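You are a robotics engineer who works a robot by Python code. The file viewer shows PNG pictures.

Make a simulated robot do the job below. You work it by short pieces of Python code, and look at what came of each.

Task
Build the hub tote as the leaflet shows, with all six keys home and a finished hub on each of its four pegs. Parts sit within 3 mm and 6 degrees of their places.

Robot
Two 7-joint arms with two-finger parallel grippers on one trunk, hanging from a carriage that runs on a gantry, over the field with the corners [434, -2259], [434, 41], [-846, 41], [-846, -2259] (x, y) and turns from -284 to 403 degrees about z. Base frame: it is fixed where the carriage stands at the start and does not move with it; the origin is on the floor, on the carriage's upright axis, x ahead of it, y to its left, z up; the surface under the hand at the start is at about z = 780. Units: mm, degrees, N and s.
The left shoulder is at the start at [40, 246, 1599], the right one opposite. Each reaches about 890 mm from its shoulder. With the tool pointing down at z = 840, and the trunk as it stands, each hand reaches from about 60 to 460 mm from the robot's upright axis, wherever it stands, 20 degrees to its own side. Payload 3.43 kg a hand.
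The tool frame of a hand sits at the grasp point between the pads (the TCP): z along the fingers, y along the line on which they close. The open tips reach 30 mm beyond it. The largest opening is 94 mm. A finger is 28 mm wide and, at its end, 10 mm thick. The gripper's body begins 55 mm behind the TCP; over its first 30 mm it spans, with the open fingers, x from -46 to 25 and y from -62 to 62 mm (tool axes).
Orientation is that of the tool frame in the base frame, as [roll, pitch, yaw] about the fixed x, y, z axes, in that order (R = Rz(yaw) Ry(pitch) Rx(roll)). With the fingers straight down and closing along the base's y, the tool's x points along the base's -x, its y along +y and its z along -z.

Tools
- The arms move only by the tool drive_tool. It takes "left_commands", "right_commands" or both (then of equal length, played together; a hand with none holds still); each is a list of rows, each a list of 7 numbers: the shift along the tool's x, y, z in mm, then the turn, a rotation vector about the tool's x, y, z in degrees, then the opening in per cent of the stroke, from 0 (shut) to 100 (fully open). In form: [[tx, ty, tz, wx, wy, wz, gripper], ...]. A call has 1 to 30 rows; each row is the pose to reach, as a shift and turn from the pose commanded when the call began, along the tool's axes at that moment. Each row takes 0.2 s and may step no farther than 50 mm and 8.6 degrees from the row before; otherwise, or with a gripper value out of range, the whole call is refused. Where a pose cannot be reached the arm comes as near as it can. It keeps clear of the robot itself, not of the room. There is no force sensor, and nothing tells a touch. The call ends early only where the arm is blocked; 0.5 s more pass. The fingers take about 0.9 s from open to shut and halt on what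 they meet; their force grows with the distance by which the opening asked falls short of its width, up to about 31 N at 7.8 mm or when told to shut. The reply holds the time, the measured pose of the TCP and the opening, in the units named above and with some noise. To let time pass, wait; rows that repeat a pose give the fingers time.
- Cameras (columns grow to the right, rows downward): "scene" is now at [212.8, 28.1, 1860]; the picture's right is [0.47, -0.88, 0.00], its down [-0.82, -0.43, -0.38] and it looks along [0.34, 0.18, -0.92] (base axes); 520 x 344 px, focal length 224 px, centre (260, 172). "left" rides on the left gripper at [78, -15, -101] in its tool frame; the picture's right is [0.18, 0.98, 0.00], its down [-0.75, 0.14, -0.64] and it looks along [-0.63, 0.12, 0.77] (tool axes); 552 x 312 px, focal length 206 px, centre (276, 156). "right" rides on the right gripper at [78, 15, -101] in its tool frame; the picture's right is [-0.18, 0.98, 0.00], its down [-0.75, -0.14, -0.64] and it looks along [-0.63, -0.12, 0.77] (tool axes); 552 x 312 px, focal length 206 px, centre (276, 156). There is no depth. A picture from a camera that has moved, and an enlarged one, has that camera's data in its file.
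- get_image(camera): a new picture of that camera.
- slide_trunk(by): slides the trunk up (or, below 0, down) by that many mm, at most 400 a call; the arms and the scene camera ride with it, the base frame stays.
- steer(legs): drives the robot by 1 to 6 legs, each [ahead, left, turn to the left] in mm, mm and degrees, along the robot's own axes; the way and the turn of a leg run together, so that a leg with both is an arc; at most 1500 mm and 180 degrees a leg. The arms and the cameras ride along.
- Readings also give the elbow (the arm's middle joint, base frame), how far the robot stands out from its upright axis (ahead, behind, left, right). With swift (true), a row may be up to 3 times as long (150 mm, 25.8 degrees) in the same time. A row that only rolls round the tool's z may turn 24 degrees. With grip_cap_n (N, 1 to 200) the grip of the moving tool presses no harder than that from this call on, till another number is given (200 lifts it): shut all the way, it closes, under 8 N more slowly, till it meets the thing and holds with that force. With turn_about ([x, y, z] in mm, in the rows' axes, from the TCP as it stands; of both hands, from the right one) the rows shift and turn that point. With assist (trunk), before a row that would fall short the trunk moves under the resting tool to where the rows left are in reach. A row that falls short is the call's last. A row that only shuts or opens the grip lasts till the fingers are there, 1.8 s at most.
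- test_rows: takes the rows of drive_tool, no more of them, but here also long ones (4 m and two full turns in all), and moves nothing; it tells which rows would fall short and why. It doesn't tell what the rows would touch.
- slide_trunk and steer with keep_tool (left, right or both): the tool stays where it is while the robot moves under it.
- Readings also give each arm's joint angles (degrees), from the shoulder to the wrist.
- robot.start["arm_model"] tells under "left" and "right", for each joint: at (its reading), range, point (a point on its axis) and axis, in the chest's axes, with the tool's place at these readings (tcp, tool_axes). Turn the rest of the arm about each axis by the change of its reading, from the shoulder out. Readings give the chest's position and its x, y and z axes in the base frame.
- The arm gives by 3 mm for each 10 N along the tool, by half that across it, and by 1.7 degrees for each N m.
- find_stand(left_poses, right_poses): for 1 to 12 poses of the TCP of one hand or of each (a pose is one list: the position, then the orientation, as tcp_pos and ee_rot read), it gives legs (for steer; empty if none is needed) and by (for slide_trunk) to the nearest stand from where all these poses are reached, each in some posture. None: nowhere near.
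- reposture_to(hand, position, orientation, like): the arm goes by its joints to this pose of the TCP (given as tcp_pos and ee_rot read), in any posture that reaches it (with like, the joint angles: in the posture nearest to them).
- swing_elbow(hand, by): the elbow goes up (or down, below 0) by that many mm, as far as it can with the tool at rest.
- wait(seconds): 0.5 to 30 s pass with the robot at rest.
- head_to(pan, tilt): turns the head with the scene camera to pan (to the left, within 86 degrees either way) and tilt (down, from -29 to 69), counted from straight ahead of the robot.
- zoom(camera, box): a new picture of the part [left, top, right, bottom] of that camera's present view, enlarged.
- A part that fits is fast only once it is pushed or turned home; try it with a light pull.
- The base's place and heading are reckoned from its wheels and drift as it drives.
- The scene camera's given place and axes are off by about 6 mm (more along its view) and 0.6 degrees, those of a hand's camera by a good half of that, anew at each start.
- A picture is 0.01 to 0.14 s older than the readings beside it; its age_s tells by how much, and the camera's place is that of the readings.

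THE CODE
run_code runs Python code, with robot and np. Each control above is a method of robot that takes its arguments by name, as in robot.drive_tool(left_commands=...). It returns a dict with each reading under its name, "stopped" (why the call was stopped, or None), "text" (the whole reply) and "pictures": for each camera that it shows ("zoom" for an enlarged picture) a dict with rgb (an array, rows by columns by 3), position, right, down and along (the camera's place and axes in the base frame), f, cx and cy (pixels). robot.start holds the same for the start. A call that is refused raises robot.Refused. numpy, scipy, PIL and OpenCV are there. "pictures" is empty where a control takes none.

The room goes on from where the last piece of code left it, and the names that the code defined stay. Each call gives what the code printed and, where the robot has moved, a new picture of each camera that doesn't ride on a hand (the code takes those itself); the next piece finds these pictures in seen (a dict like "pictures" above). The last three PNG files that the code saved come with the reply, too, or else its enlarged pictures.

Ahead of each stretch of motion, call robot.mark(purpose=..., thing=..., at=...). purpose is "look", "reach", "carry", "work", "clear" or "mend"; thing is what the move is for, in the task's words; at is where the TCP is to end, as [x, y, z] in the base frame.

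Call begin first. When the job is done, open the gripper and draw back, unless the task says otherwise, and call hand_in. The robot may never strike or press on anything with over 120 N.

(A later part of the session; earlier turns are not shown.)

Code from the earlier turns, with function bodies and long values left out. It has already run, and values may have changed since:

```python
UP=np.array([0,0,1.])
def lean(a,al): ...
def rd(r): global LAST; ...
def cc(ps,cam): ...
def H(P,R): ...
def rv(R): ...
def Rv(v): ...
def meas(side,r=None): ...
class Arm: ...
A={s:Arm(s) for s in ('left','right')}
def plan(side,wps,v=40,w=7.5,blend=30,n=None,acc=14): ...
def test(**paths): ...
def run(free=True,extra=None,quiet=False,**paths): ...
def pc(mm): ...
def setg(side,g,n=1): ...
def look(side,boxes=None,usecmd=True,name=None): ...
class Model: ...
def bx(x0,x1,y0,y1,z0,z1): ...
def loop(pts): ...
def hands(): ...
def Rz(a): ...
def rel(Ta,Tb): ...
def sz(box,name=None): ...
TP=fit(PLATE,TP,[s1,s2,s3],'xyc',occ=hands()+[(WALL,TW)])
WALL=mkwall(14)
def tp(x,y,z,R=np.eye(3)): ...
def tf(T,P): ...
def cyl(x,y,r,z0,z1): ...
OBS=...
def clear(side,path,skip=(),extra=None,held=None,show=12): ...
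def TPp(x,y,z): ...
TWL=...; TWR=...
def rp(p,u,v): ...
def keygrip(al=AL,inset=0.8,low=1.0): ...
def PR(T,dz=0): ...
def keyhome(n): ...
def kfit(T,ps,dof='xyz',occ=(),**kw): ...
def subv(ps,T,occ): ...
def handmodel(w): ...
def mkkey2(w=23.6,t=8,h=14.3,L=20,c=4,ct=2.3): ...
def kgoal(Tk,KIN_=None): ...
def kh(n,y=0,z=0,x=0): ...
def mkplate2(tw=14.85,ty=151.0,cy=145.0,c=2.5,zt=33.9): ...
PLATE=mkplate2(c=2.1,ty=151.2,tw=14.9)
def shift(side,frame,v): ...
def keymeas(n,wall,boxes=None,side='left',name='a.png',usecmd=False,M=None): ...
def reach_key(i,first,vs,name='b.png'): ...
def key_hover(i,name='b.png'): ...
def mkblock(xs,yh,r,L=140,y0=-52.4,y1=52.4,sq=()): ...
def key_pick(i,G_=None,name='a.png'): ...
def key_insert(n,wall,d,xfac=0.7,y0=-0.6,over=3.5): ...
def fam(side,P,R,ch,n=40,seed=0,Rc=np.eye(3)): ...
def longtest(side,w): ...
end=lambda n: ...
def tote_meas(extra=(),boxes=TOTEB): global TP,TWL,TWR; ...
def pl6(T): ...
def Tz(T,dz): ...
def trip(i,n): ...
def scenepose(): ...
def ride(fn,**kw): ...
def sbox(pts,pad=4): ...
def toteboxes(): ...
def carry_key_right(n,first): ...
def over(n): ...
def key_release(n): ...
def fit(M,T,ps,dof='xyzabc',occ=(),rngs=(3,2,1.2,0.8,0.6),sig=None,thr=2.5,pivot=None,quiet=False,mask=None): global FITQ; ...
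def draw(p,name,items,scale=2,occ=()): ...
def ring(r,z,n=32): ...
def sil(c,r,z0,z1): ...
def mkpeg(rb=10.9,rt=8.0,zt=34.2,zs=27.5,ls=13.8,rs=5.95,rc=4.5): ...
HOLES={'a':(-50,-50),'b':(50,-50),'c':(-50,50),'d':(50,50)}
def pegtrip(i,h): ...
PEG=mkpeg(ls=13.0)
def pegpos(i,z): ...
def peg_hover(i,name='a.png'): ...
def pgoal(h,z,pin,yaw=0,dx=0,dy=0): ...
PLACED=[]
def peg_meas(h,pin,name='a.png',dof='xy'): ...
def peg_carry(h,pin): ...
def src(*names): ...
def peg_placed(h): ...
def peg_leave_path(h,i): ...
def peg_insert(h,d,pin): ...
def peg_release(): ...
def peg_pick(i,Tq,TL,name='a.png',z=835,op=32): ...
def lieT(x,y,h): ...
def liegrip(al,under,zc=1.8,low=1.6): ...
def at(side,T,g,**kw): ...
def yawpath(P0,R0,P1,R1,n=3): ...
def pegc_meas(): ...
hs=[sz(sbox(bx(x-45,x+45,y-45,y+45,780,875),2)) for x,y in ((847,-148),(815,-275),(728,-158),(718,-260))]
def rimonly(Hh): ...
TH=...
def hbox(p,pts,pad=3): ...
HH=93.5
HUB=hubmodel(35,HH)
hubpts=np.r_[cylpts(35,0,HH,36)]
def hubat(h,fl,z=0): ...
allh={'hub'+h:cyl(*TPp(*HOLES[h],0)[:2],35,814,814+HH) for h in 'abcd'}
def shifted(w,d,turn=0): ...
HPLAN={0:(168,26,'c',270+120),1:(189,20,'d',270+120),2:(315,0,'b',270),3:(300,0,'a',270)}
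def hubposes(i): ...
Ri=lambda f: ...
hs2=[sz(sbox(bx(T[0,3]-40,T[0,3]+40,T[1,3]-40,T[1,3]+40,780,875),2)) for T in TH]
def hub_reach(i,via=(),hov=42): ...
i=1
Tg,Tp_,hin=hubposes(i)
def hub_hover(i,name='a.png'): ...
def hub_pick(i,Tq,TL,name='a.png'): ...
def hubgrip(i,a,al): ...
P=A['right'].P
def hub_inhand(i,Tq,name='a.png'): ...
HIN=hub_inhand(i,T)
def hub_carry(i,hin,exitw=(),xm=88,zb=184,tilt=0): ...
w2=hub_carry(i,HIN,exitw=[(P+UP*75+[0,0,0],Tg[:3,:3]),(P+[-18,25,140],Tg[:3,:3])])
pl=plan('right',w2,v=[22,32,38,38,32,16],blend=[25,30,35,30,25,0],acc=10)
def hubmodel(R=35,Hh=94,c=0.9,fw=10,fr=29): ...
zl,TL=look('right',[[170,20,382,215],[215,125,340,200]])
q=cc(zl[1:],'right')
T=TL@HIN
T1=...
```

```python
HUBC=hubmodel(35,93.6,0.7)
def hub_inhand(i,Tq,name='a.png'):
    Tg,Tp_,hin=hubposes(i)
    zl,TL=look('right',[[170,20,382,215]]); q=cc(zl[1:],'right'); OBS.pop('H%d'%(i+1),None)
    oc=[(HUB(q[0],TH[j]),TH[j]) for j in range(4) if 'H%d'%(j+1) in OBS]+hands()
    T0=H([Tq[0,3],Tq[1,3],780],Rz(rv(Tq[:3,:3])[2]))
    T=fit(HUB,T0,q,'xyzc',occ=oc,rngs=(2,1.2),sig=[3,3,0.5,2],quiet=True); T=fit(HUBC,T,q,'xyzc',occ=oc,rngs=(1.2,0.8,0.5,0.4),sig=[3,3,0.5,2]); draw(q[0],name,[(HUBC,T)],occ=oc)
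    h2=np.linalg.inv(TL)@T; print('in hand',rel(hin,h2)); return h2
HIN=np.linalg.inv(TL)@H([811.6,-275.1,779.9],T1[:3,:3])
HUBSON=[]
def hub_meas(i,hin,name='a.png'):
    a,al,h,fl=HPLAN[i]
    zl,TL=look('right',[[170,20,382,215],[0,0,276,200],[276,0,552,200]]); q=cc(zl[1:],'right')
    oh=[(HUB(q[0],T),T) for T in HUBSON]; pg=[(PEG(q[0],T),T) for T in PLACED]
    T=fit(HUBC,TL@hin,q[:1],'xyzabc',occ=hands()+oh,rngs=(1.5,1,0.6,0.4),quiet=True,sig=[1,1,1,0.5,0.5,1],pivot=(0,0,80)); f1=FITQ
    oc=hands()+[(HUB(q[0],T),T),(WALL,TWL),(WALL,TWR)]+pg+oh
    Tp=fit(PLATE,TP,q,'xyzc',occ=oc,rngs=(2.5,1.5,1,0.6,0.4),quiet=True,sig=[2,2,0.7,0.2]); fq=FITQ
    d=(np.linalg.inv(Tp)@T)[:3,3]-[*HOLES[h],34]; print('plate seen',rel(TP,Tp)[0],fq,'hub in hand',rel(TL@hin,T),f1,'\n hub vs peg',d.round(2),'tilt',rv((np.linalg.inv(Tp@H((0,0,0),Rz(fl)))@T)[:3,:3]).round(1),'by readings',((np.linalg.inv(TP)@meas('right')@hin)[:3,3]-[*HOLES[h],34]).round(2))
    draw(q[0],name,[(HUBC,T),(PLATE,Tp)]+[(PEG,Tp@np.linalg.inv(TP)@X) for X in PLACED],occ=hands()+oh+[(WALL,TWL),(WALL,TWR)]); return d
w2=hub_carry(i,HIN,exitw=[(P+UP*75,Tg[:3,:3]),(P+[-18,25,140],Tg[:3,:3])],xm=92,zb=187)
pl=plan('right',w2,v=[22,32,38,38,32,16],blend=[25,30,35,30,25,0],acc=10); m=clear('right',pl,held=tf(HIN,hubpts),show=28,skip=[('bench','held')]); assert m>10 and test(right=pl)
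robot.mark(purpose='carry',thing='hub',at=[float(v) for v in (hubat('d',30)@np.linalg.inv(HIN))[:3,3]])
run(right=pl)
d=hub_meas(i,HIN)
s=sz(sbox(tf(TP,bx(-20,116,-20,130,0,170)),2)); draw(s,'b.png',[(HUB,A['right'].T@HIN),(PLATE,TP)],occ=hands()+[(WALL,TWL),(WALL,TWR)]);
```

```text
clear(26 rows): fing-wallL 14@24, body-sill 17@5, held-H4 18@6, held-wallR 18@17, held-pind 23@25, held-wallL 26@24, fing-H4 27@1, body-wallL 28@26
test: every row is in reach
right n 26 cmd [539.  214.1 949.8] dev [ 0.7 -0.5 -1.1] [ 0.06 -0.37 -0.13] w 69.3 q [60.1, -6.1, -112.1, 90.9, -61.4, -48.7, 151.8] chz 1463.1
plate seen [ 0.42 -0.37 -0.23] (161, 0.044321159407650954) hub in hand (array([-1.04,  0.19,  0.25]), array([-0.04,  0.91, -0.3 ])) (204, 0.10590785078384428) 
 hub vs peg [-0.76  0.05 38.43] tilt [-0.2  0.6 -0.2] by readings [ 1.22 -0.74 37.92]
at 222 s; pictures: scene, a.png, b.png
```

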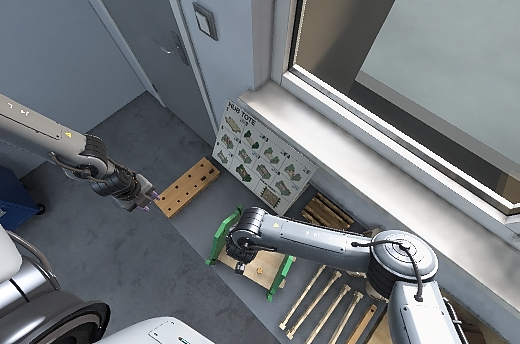

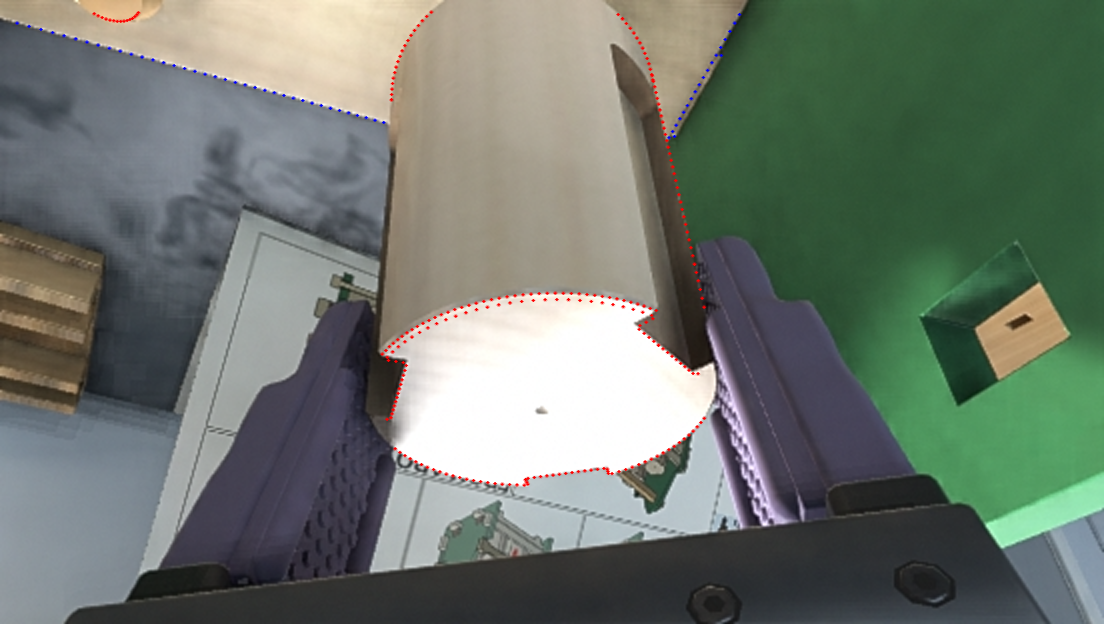

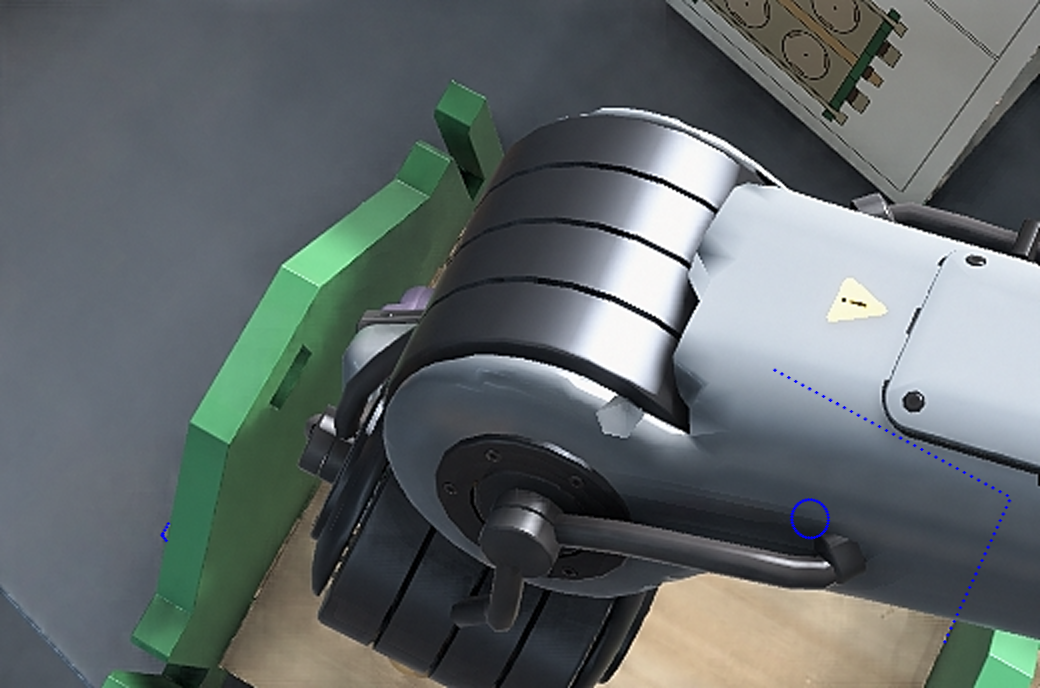

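```python
print(longtest('right',[(A['right'].P-UP*20,None),(A['right'].P-UP*42,None)]))
z0=LAST['right_tcp_pos'][2]
run(right=plan('right',[shift('right',TP,(0.2,0,-10))],v=6,acc=5),free=False)
print(LAST['right_tcp_pos'][2]-z0)
d=hub_meas(i,HIN)
```

```text
every row is in reach
right n 3 cmd [539.5 214.1 939.3] dev [-0.7 -0.8  0.7] [ 0.06 -0.29 -0.1 ] w 69.3 q [59.5, -6.0, -113.1, 89.8, -59.2, -48.8, 150.2] chz 1463.1
-8.700000000000045
plate seen [ 1.11  0.97 -0.81] (171, 0.034601831761938845) hub in hand (array([-0.98,  0.08,  0.19]), array([-0.12,  0.9 , -0.47])) (204, 0.12251681734032885) 
 hub vs peg [-1.53 -1.44 29.28] tilt [-0.3  0.7 -0.4] by readings [ 0.27 -0.8  29.22]
at 222 s; pictures: scene, a.png
```

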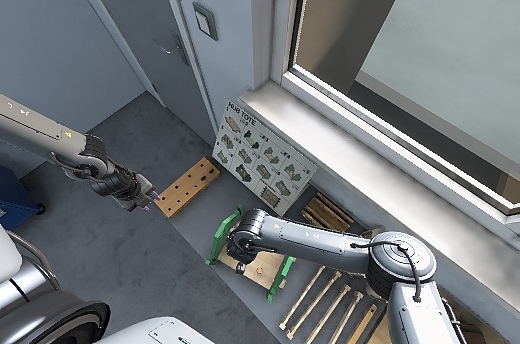

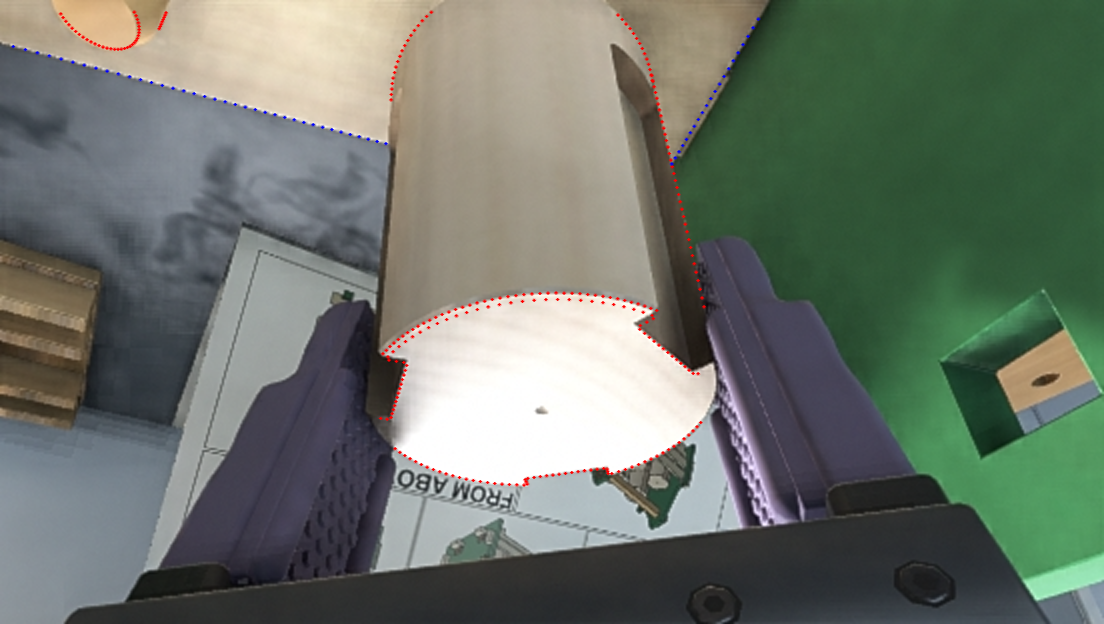

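```python
z0=LAST['right_tcp_pos'][2]
run(right=plan('right',[shift('right',TP,(0.7,0.9,-4)),shift('right',TP,(0.7,0.9,-16))],v=6,acc=5,blend=1),free=False)
dz=LAST['right_tcp_pos'][2]-z0; print(dz); assert dz<-14.3
robot.mark(purpose='work',thing='hub',at=[float(v) for v in (hubat('d',30)@np.linalg.inv(HIN))[:3,3]])
run(right=plan('right',[shift('right',TP,(0,0,-(29.2+dz)-2))],v=6,acc=5),free=False)
d=hub_meas(i,HIN)
```

```text
right n 4 cmd [539.9 215.2 923.3] dev [-1.8  0.1 -0.6] [ 0.06 -0.29 -0.1 ] w 69.3 q [58.5, -6.3, -114.8, 87.3, -55.4, -48.5, 147.2] chz 1463.1
-17.299999999999955
right n 4 cmd [539.9 215.2 909.4] dev [-0.3 -0.7  1.2] [0.12 0.05 0.  ] w 69.3 q [58.4, -7.0, -116.9, 85.6, -52.4, -47.4, 146.2] chz 1462.7
plate seen [ 0.5   0.49 -1.83] (177, 0.04480378539865691) hub in hand (array([-0.88, -0.01,  0.25]), array([-0.11,  0.25, -0.15])) (205, 0.07508964188360077) 
 hub vs peg [-0.43  0.47  1.58] tilt [-0.1  0.1 -0. ] by readings [ 0.81  0.42 -0.2 ]
at 225 s; pictures: scene, a.png
```

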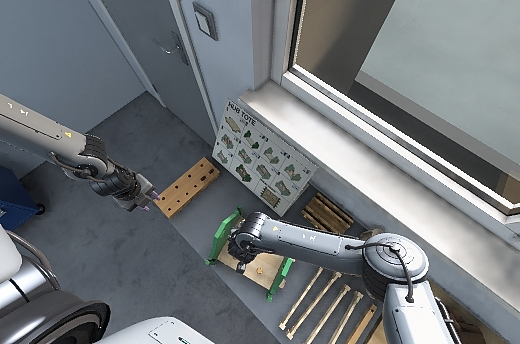

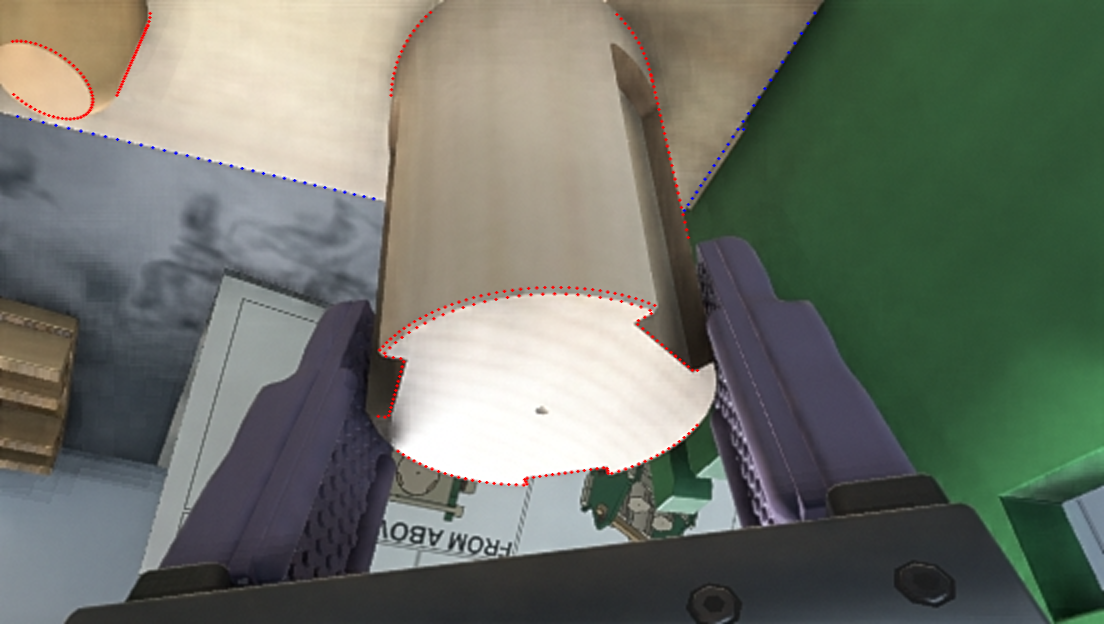

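```python
z0=LAST['right_tcp_pos'][2]
run(right=plan('right',[shift('right',TP,(0,0,-2.2))],v=4,acc=5),free=False); print(LAST['right_tcp_pos'][2]-z0)
def hub_done(i):
    a,al,h,fl=HPLAN[i]; T=hubat(h,fl); HUBSON.append(T); OBS['hub'+h]=cyl(T[0,3],T[1,3],35,814,814+HH)
def hub_next(ip,i,side_x=None):
    h=HPLAN[ip][2]; x,y=HOLES[h]; Tg,Tp_,hin=hubposes(i); P=A['right'].P; R0=A['right'].R; Rf=Tg[:3,:3]; Ri=lambda f: Rv(rv(Rf@R0.T)*f)@R0
    return P,R0,Tg,Ri
hub_done(1)
P,R0,Tg,Ri=hub_next(1,0)
w=[(P+UP*50,None),(TPp(55,0,235),Ri(0.1)),(TPp(75,-150,238),Ri(0.45)),(Tg[:3,3]+[-75,10,90],Tg[:3,:3]),(Tg[:3,3]+[-20,0,52],Tg[:3,:3]),(Tg[:3,3]+UP*36,Tg[:3,:3])]
g0=A['right'].g; A['right'].g=pc(80)
pl=plan('right',w,v=[22,38,38,35,22,14],blend=[25,35,35,30,12,0],acc=10,w=8); m=clear('right',pl,show=32); ok=test(right=pl); A['right'].g=g0
```

```text
right n 2 cmd [539.9 215.2 907.2] dev [-0.2 -0.6  3.4] [ 0.06 -0.02 -0.03] w 69.3 q [58.4, -7.0, -116.8, 85.6, -52.4, -47.4, 146.1] chz 1462.7
0.0
clear(22 rows): fing-hubd 2@1, fing-H1 7@22, fing-wallL 8@2, body-sill 15@21, body-wallL 18@2, wrist-sill 24@22, fing-room 25@22, fing-pind 30@1
test: every row is in reach
at 225 s; pictures: scene
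```

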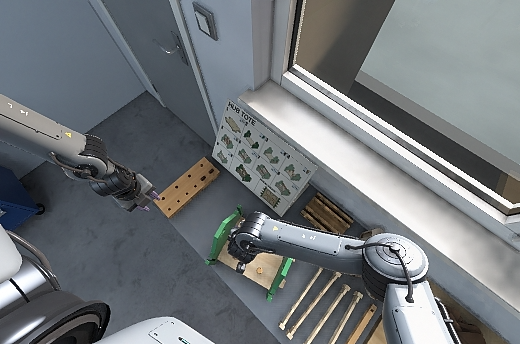

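```python
def hub_release(op=80):
    robot.mark(purpose='clear',thing='hub',at=[float(v) for v in A['right'].P+UP*50])
    T=H(A['right'].P+UP*3,A['right'].R); run(right=[(T,0),(T,pc(op))],free=False)
hub_release()
i=0
w=[(P+UP*52,None),(TPp(55,0,235),Ri(0.1)),(TPp(75,-150,238),Ri(0.45)),(Tg[:3,3]+[-80,10,85],Tg[:3,:3]),(Tg[:3,3]+[-25,0,46],Tg[:3,:3]),(Tg[:3,3]+UP*33,Tg[:3,:3])]
pl=plan('right',w,v=[22,38,38,33,20,13],blend=[25,35,35,30,12,0],acc=10,w=8); m=clear('right',pl,show=32); assert m>2
robot.mark(purpose='reach',thing='hub',at=[float(v) for v in Tg[:3,3]])
run(right=pl)
Tq,TL=hub_hover(i)
s=sz(sbox(bx(660,900,-260,-80,800,1150),2),'b.png')
s=sz(sbox(tf(TP,bx(-20,116,-20,130,0,170)),2)); T=fit(HUB,HUBSON[0],[s],'xyc',occ=hands()+[(WALL,TWL),(WALL,TWR)],rngs=(2,1.2,0.7)); draw(s,'c.png',[(HUB,T),(PLATE,TP)],occ=hands()+[(WALL,TWL),(WALL,TWR)]);
```

```text
right n 2 cmd [539.9 215.2 910.2] dev [-0.5  1.1  0.4] [ 0.06 -0.02 -0.03] w 80.6 q [58.4, -7.0, -116.8, 85.3, -52.3, -47.2, 145.8] chz 1462.3
clear(23 rows): fing-hubd 3@1, fing-H1 5@23, fing-wallL 8@2, body-sill 18@22, body-wallL 18@2, wrist-sill 24@23, fing-room 25@23, fing-pind 31@1
right n 23 cmd [ 838.7 -146.8  910.7] dev [-0.5  0.6 -0.3] [-0.11 -0.08  0.06] w 80.6 q [1.5, 26.6, -21.3, 92.0, -11.6, -66.3, 64.8] chz 1462.6
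fit xyzc [ 1.74  0.29 -0.36  0.24] sd [0.13 0.04 0.1  0.24] n 224 med 0.14
fit xyc [ 0.41  0.58 -0.07] sd [0.04 0.04 0.16] n 286 med 0.23
at 233 s; pictures: scene, a.png, b.png, c.png
```

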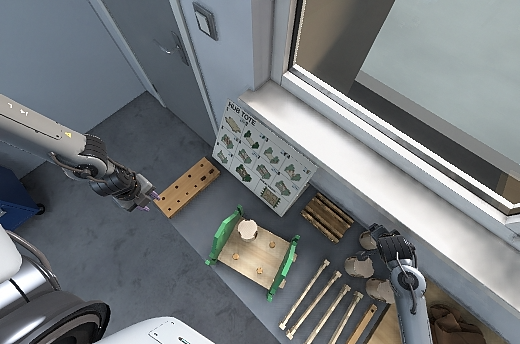

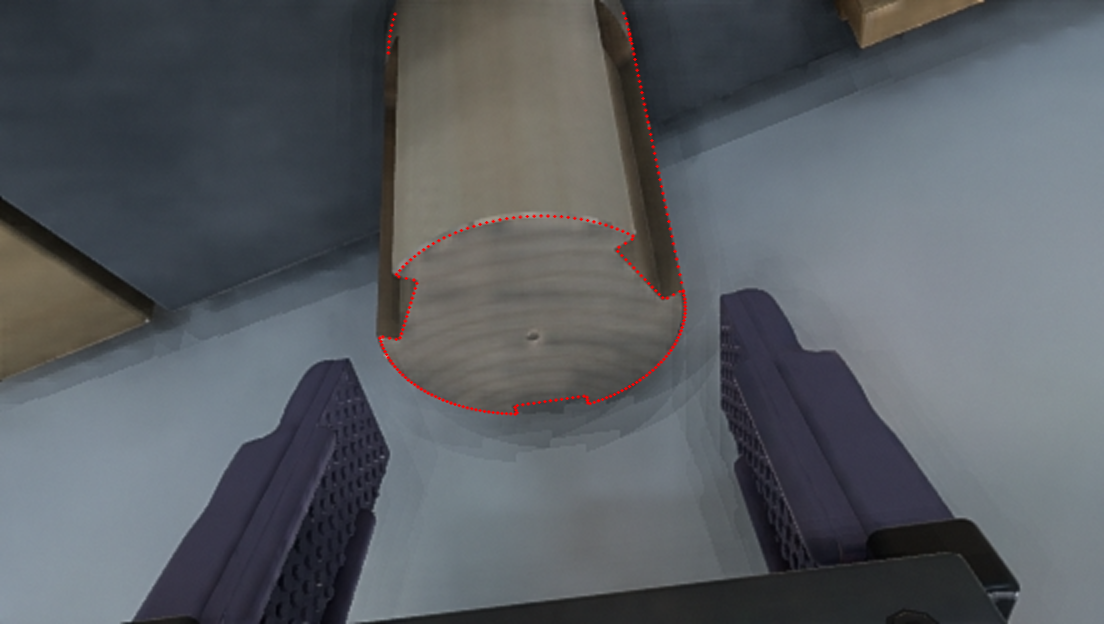

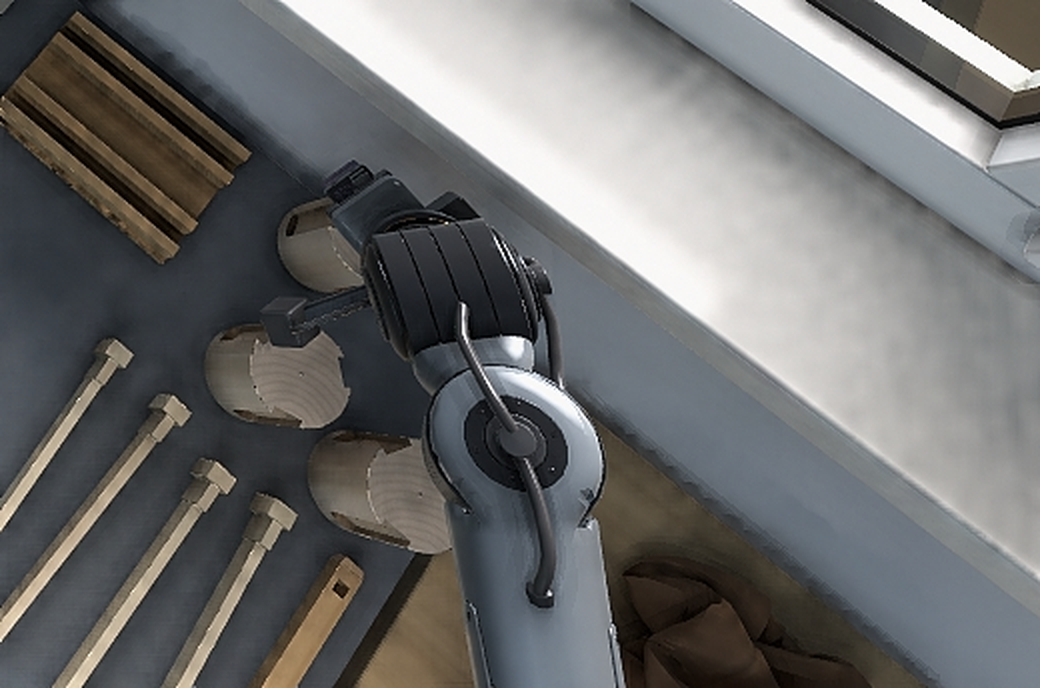

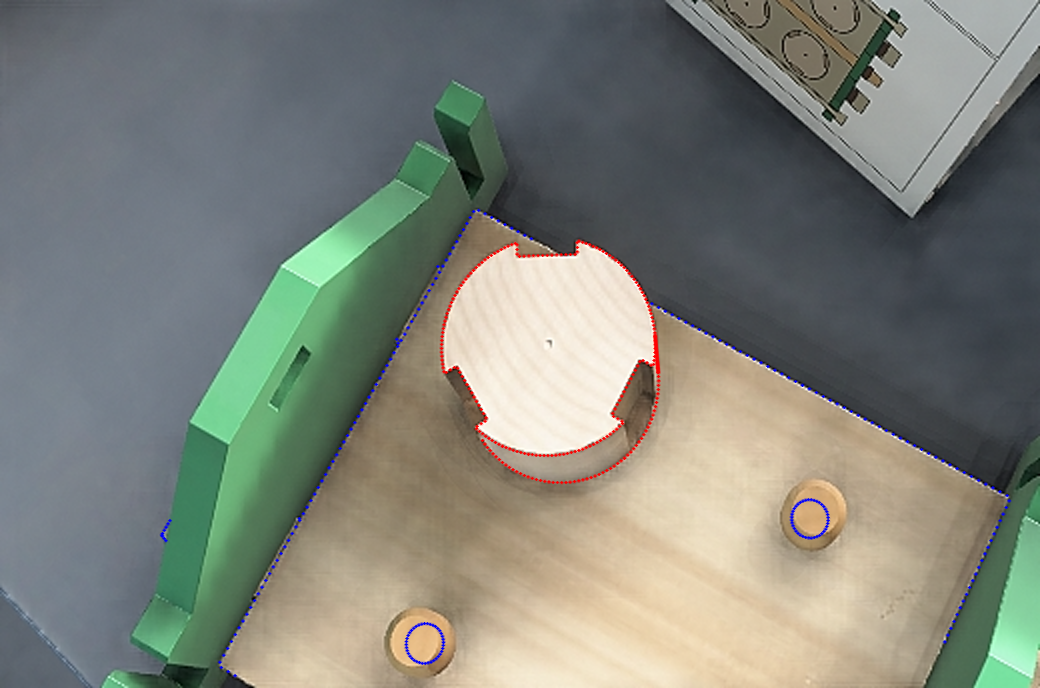

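```python
def hub_pick(i,Tq,TL,name='a.png'):
    Tg,Tp_,hin=hubposes(i); Tw=Tq@np.linalg.inv(hin); Tw[:3,3]=(Tw[:3,3]+Tg[:3,3])/2; P=A['right'].P+Tw[:3,3]-TL[:3,3]
    run(right=plan('right',[(P,Tg[:3,:3])],v=12,acc=7),free=False)
    run(right=setg('right',0),free=False)
    return hub_inhand(i,TH[i],name)
HIN=hub_pick(i,Tq,TL); assert 68<LAST['right_grip_width']<70.3
P=A['right'].P; Rg=Tg[:3,:3]
def hub_carry(i,hin,exitw=(),xm=92,zb=187,tilt=0,sx=None):
    a,al,h,fl=HPLAN[i]; x,y=HOLES[h]; xm=(np.sign(x) if sx is None else sx)*xm
    def G(T): T=T@np.linalg.inv(hin); return (T[:3,3],T[:3,:3])
    w=list(exitw); Rf=G(hubat(h,fl))[1]; R0=w[-1][1]; Ri=lambda f: Rv(rv(Rf@R0.T)*f)@R0; Rt=Rv(TP[:3,0]*tilt)
    w+=[(G(tp(xm,-190,zb,Rz(fl)))[0],Rt@Ri(0.75)),(G(tp(xm*0.95,-42,zb,Rz(fl)))[0],Rt@Rf)]
    return w+[G(hubat(h,fl,80)),G(hubat(h,fl,39))]
def G(T): T=T@np.linalg.inv(HIN); return (T[:3,3],T[:3,:3])
fl=HPLAN[i][3]; Rf=G(hubat('c',fl))[1]; Ri=lambda f: Rv(rv(Rf@Rg.T)*f)@Rg
w2=[(P+[-4,3,32],Rg),(P+[-55,62,95],Rg),(G(tp(120,-185,187,Rz(fl)))[0],Ri(0.45)),(G(tp(88,-42,187,Rz(fl)))[0],Ri(0.8)),(G(hubat('c',fl,125))[0]+TP[:3,:3]@[8,-25,0],Rf),G(hubat('c',fl,80)),G(hubat('c',fl,39))]
pl=plan('right',w2,v=[16,28,36,38,36,28,16],blend=[15,30,35,30,25,15,0],acc=10); m=clear('right',pl,held=tf(HIN,hubpts),show=28,skip=[('bench','held')]); ok=test(right=pl)
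print(longtest('right',w2+[G(hubat('c',fl,-3))]))
```

```text
right n 5 cmd [ 839.8 -147.3  877.8] dev [-0.3 -0.4  0.3] [-0.11 -0.08  0.06] w 80.6 q [3.2, 26.5, -25.0, 85.6, -8.0, -61.2, 64.1] chz 1462.6
right n 1 cmd [ 839.8 -147.3  877.8] dev [-0.4 -0.1  0.1] [-0.11 -0.08  0.16] w 69.6 q [3.2, 26.5, -25.1, 85.5, -7.9, -61.2, 64.0] chz 1462.6
fit xyzc [-1.72  0.19  0.76  0.12] sd [0.13 0.04 0.08 0.29] n 196 med 0.07
in hand (array([-1.2 , -0.03,  1.52]), array([ 0.06,  0.07, -0.25]))
clear(25 rows): fing-wallL 12@23, body-sill 17@4, held-room 19@1, wrist-sill 23@1, held-pinc 23@24, held-wallR 24@15, held-H3 24@7, held-hubd 25@20, fing-room 25@1, held-wallL 26@23
test: every row is in reach
every row is in reach
at 236 s; pictures: scene, a.png
```

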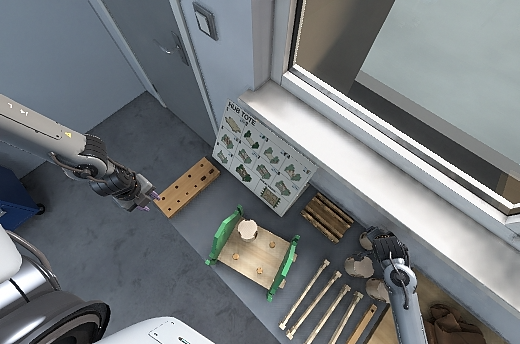

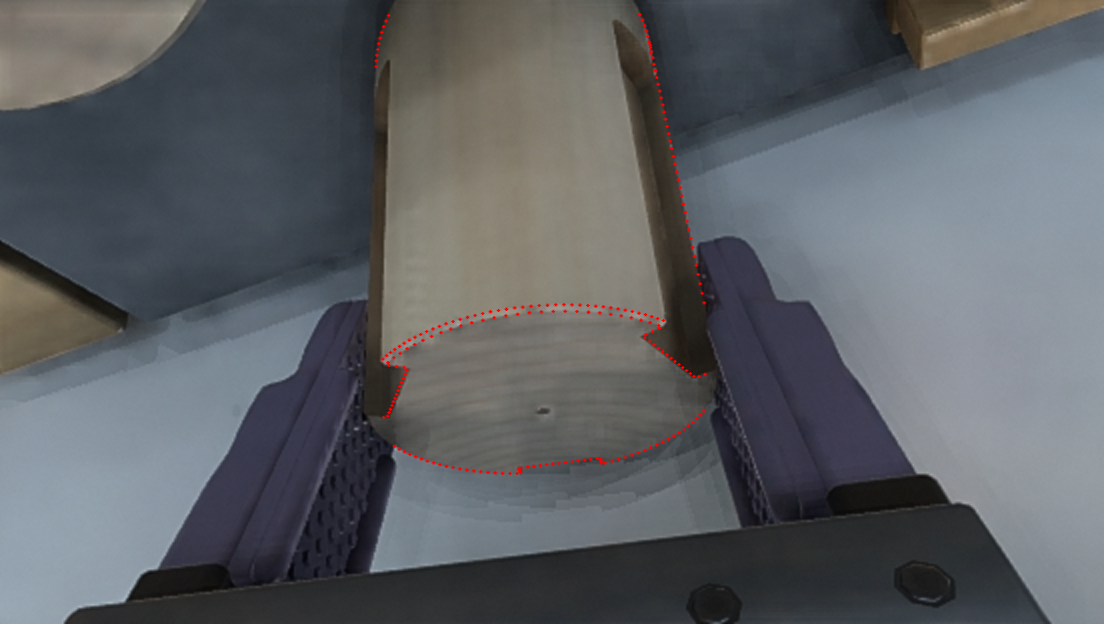

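```python
robot.mark(purpose='carry',thing='hub',at=[float(v) for v in G(hubat('c',fl))[0]])
run(right=pl)
d=hub_meas(i,HIN)
s=sz(sbox(tf(TP,bx(-116,20,-20,130,0,170)),2)); draw(s,'b.png',[(HUB,A['right'].T@HIN),(PLATE,TP)],occ=hands()+[(WALL,TWL),(WALL,TWR)]);
```

```text
right n 25 cmd [442.6 188.3 949. ] dev [-0.6 -0.4  0.2] [-0.13 -0.04  0.02] w 69.6 q [30.1, 8.9, -102.9, 104.4, -14.9, -80.7, 89.2] chz 1462.6
plate seen [-1.25  0.99  0.62] (163, 0.051766734152703615) hub in hand (array([-0.39,  0.  ,  0.21]), array([-0.06,  0.69, -0.3 ])) (178, 0.11868192531739007) 
 hub vs peg [-0.32 -1.4  38.28] tilt [-0.1  0.7 -0.3] by readings [-0.7  -0.47 39.24]
at 241 s; pictures: scene, a.png, b.png
```

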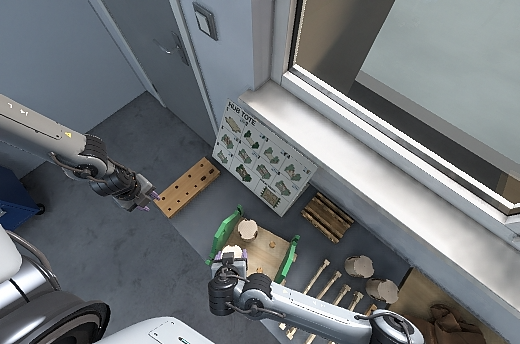

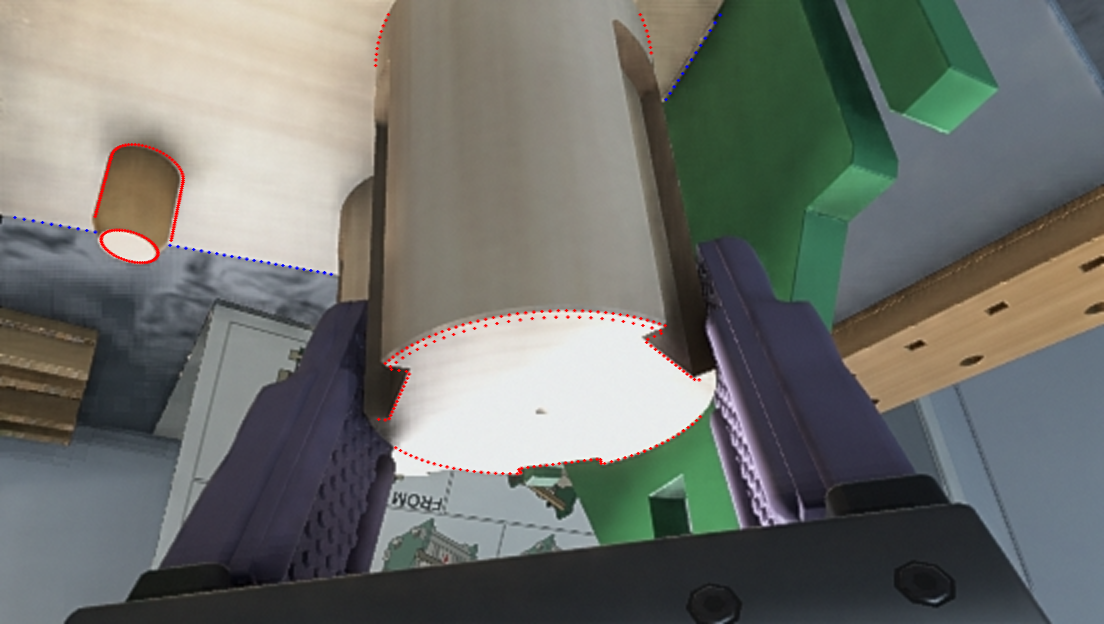

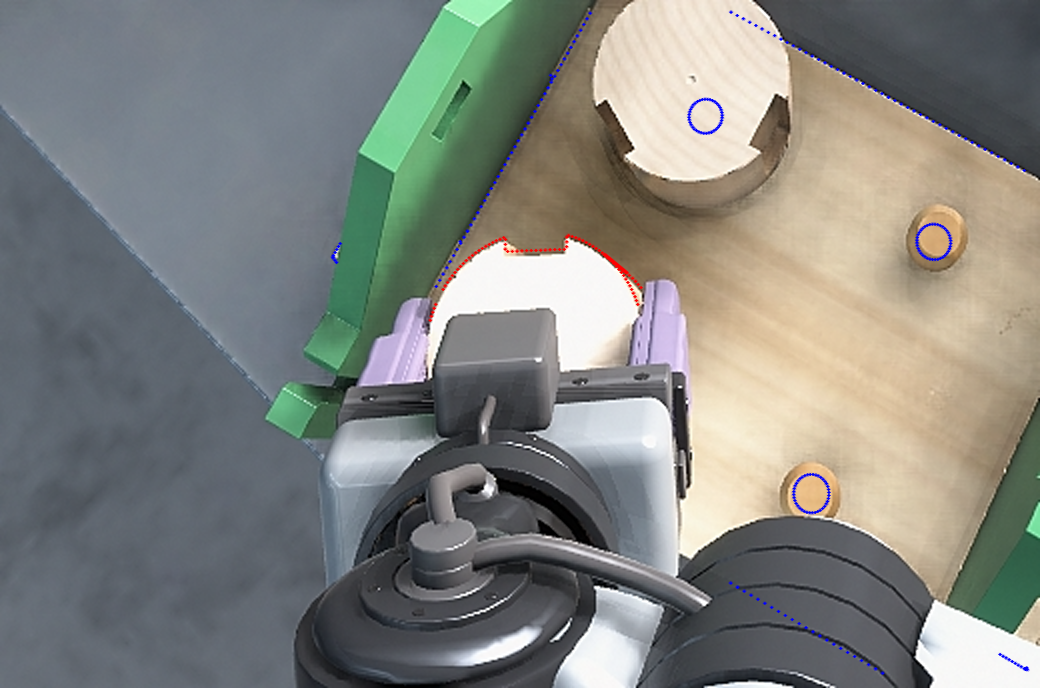

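```python
def hub_insert(i,hin,c,dz0):
    a,al,h,fl=HPLAN[i]; z0=LAST['right_tcp_pos'][2]; dev0=z0-A['right'].P[2]
    run(right=plan('right',[shift('right',TP,(c[0],c[1],-3)),shift('right',TP,(c[0],c[1],-16))],v=6,acc=5,blend=1),free=False)
    dev=LAST['right_tcp_pos'][2]-A['right'].P[2]; print('dev',round(dev0,1),round(dev,1)); assert dev<1.9
    robot.mark(purpose='work',thing='hub',at=[float(v) for v in (hubat(h,fl)@np.linalg.inv(hin))[:3,3]])
    zt=z0-dz0-3.2
    run(right=plan('right',[shift('right',TP,(0,0,zt-A['right'].P[2]))],v=6,acc=5),free=False); print('went',round(LAST['right_tcp_pos'][2]-z0,1),'of',-dz0)
    return hub_meas(i,hin)
d=hub_insert(i,HIN,(0.5,0.9),38.8)
```

```text
right n 4 cmd [442.7 189.2 932.9] dev [-0.2 -1.1 -0.1] [-0.12 -0.04  0.01] w 69.6 q [31.8, 7.7, -105.0, 101.5, -16.9, -78.3, 93.5] chz 1462.1
dev 0.3 -0.1
right n 6 cmd [442.7 189.2 907.2] dev [-0.2  1.1  3.3] [ 0.14  0.09 -0.06] w 69.6 q [33.2, 6.4, -108.7, 97.7, -14.0, -75.1, 94.4] chz 1462.3
went -38.7 of -38.8
plate seen [-0.7   1.31 -1.71] (188, 0.10922759352356334) hub in hand (array([-0.32, -0.12,  0.12]), array([-0.12,  0.73, -0.33])) (184, 0.0868242253593016) 
 hub vs peg [ 0.36 -0.19  0.96] tilt [0.  0.7 0.1] by readings [0.31 2.19 0.55]
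at 244 s; pictures: scene, a.png
```

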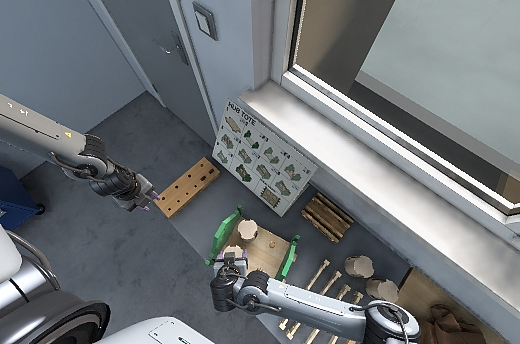

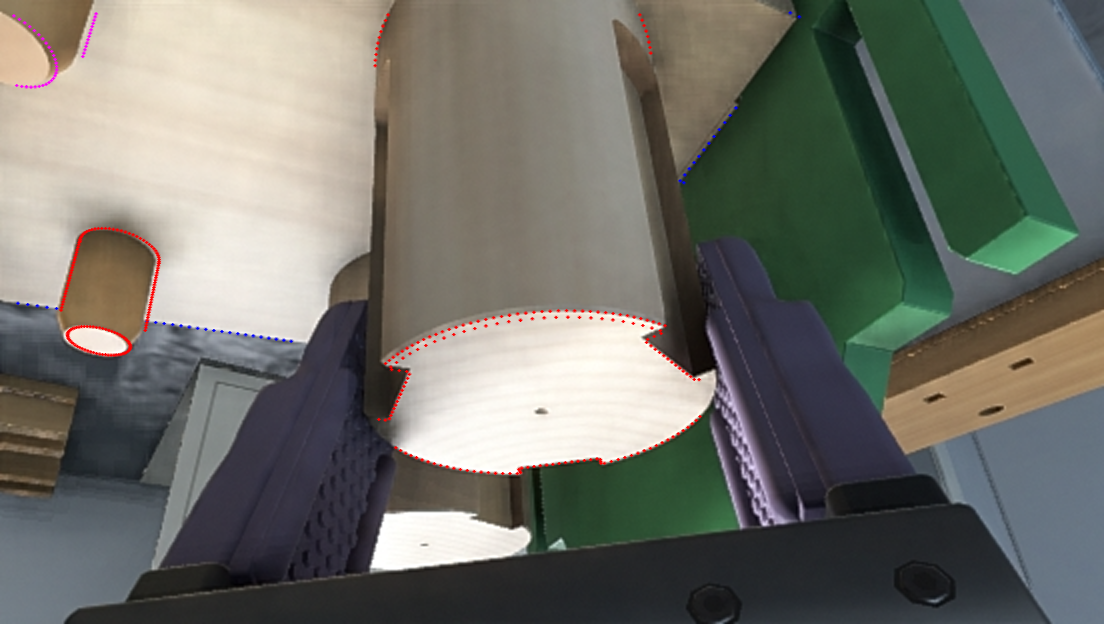

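```python
hub_done(0)
for al in (0,6,10):
    HPLAN[2]=(315,al,'b',270); HPLAN[3]=(300,al,'a',270)
    for j in (2,3):
        Tg,Tp_,hin=hubposes(j); print(al,j,end=' '); at('right',Tp_,pc(80),show=25,skip=['pin'+HPLAN[j][2]],extra={k:v for k,v in allh.items() if k!='hub'+HPLAN[j][2]})
HPLAN[2]=(315,8,'b',270); HPLAN[3]=(300,8,'a',270)
i=2; P,R0,Tg,Ri=hub_next(0,i); hin=hubposes(i)[2]
w=[(P+UP*52,None),(TPp(-45,-10,245),Ri(0.15)),(TPp(20,-150,250),Ri(0.5)),(Tg[:3,3]+[-25,20,90],Tg[:3,:3]),(Tg[:3,3]+UP*34,Tg[:3,:3])]
g0=A['right'].g; A['right'].g=pc(80)
pl=plan('right',w,v=[22,38,38,33,15],blend=[25,35,35,25,0],acc=10,w=8); m=clear('right',pl,show=32); ok=test(right=pl); A['right'].g=g0
for tilt in (0,8,-8):
    w2=hub_carry(i,hin,exitw=[PR(Tg,60)],tilt=tilt); print(tilt,longtest('right',w+[PR(Tg)]+w2+[PR(hubposes(i)[1])]))
```

```text
0 2 clear(1 rows): fing-huba 10@1, cam-wallR 21@1
0 3 clear(1 rows): fing-hubb 10@1
6 2 clear(1 rows): fing-huba 9@1, cam-wallR 13@1, body-wallR 22@1
6 3 clear(1 rows): fing-hubb 10@1, body-wallR 22@1, cam-wallR 24@1
10 2 clear(1 rows): cam-wallR 9@1, fing-huba 9@1, body-wallR 16@1
10 3 clear(1 rows): fing-hubb 10@1, body-wallR 16@1, cam-wallR 21@1
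clear(23 rows): fing-hubc 2@1, fing-wallL 7@2, fing-H3 8@23, fing-wallR 13@10, fing-H4 22@23, cam-sill 24@23, fing-hubd 29@1, fing-pinc 29@1
test: every row is in reach
0 every row is in reach
8 every row is in reach
-8 every row is in reach
at 244 s; pictures: scene
```

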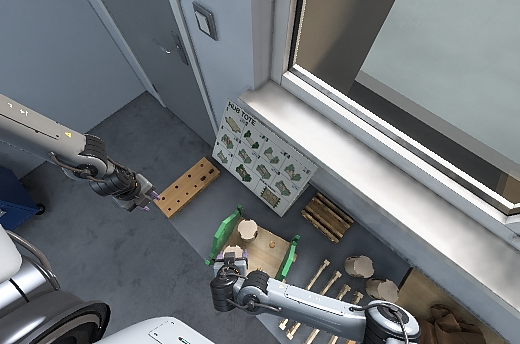

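```python
HPLAN[2]=(315,2,'b',270); HPLAN[3]=(300,5,'a',270)
i=2; P,R0,Tg,Ri=hub_next(0,i); hin=hubposes(i)[2]
w=[(P+UP*55,None),(TPp(-50,0,255),Ri(0.15)),(TPp(20,-150,258),Ri(0.5)),(Tg[:3,3]+[-30,20,85],Tg[:3,:3]),(Tg[:3,3]+UP*34,Tg[:3,:3])]
w2=hub_carry(i,hin,exitw=[PR(Tg,60)],tilt=8); r=longtest('right',w+[PR(Tg)]+w2+[PR(hubposes(i)[1])]); print(r); assert r.startswith('every')
hub_release()
pl=plan('right',w,v=[22,38,38,33,15],blend=[25,35,35,25,0],acc=10,w=8); m=clear('right',pl,show=32); assert m>2
robot.mark(purpose='reach',thing='hub',at=[float(v) for v in Tg[:3,3]])
run(right=pl)
Tq,TL=hub_hover(i)
s=sz(sbox(tf(TP,bx(-116,116,-130,130,0,170)),2)); T=fit(HUB,HUBSON[1],[s],'xyc',occ=hands()+[(WALL,TWL),(WALL,TWR)],rngs=(2,1.2,0.7)); draw(s,'c.png',[(HUB,T),(PLATE,TP)],occ=hands()+[(WALL,TWL),(WALL,TWR)]);
```

```text
every row is in reach
right n 2 cmd [442.7 189.2 910.2] dev [ 0.8  1.  -0.7] [ 0.14  0.09 -0.06] w 80.5 q [33.3, 6.6, -108.7, 97.9, -13.9, -75.0, 94.4] chz 1462.1
clear(23 rows): fing-hubc 2@1, fing-wallL 7@2, fing-H3 9@23, fing-wallR 18@11, fing-H4 22@23, fing-hubd 29@1, fing-pinc 31@1
right n 23 cmd [ 726.6 -159.1  913.3] dev [ 0.2 -1.  -0.5] [-0.28  0.28  0.21] w 80.5 q [-8.2, -3.6, 11.7, 100.6, -9.9, -93.5, -122.3] chz 1462.1
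fit xyzc [-0.01 -0.24  0.13  0.06] sd [0.05 0.03 0.1  0.17] n 314 med 0.1
fit xyc [ 0.72  1.02 -0.26] sd [0.03 0.04 0.19] n 324 med 0.2
at 250 s; pictures: scene, a.png, c.png
```

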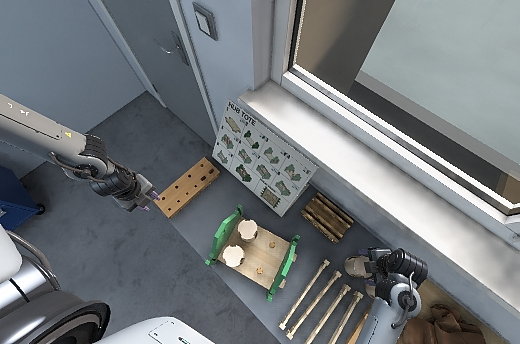

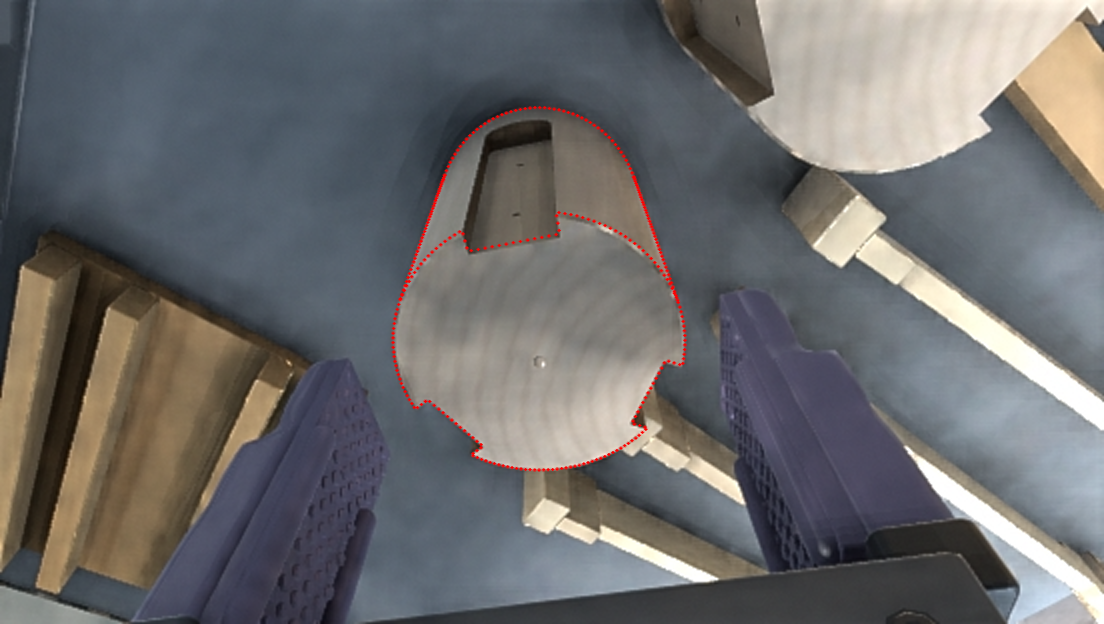

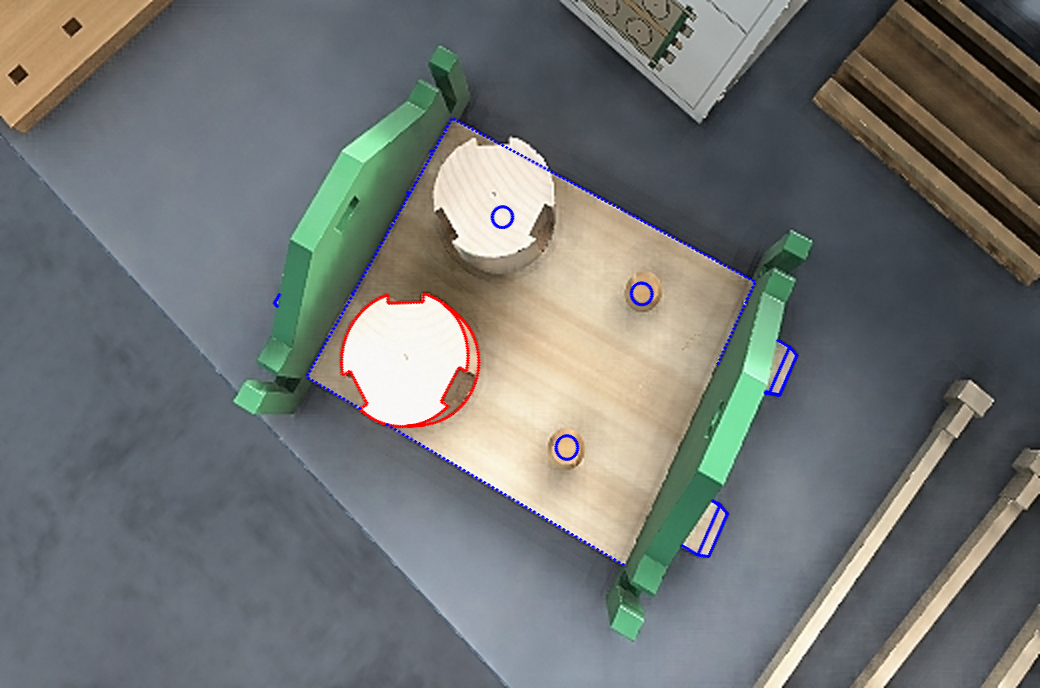

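```python
RAILV=[cc(look('right',[[276,20,552,200]])[0][1:],'right')[0]]
ss=tote_meas(boxes=toteboxes(),extra=[(HUB(s,T),T) for T in HUBSON])
HIN=hub_pick(i,Tq,TL); assert 68<LAST['right_grip_width']<70.3
P=A['right'].P; Rg=Tg[:3,:3]
w2=hub_carry(i,HIN,exitw=[(P+UP*60,Rg)],tilt=6)
pl=plan('right',w2,v=[22,36,36,30,16],blend=[35,35,25,20,0],acc=10); m=clear('right',pl,held=tf(HIN,hubpts),show=28,skip=[('bench','held')]); ok=test(right=pl)
print(longtest('right',w2+[G(hubat('b',270,-3))]))
```

```text
plate moved (array([-0.14,  0.12,  0.  ]), array([0.  , 0.  , 0.01]))
  wall (array([ -0.35, 118.13,   0.  ]), array([0.07, 0.  , 0.12]))
  wall (array([   0.72, -117.04,    0.  ]), array([ 0.03, -0.  , -0.06]))
right n 5 cmd [ 726.6 -159.1  879.5] dev [-0.5  1.   0.6] [-0.28  0.28  0.21] w 80.5 q [-7.9, -2.5, 10.9, 94.7, -10.0, -88.0, -121.3] chz 1462.1
right n 1 cmd [ 726.6 -159.1  879.5] dev [-0.2  0.6 -0.1] [ 0.07 -0.21  0.19] w 69.4 q [-8.1, -2.7, 11.0, 94.9, -10.1, -87.6, -121.3] chz 1462.1
fit xyzc [ 0.11 -0.02  0.54 -0.07] sd [0.05 0.03 0.1  0.17] n 257 med 0.1
in hand (array([ 1.33, -0.16,  1.52]), array([-0.12,  0.11, -0.46]))
clear(21 rows): held-rails 16@4, held-wallR 18@13, fing-H4 21@1, held-pinb 23@19, held-hubd 24@16
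test: every row is in reach
every row is in reach
at 253 s; pictures: scene, a.png
```

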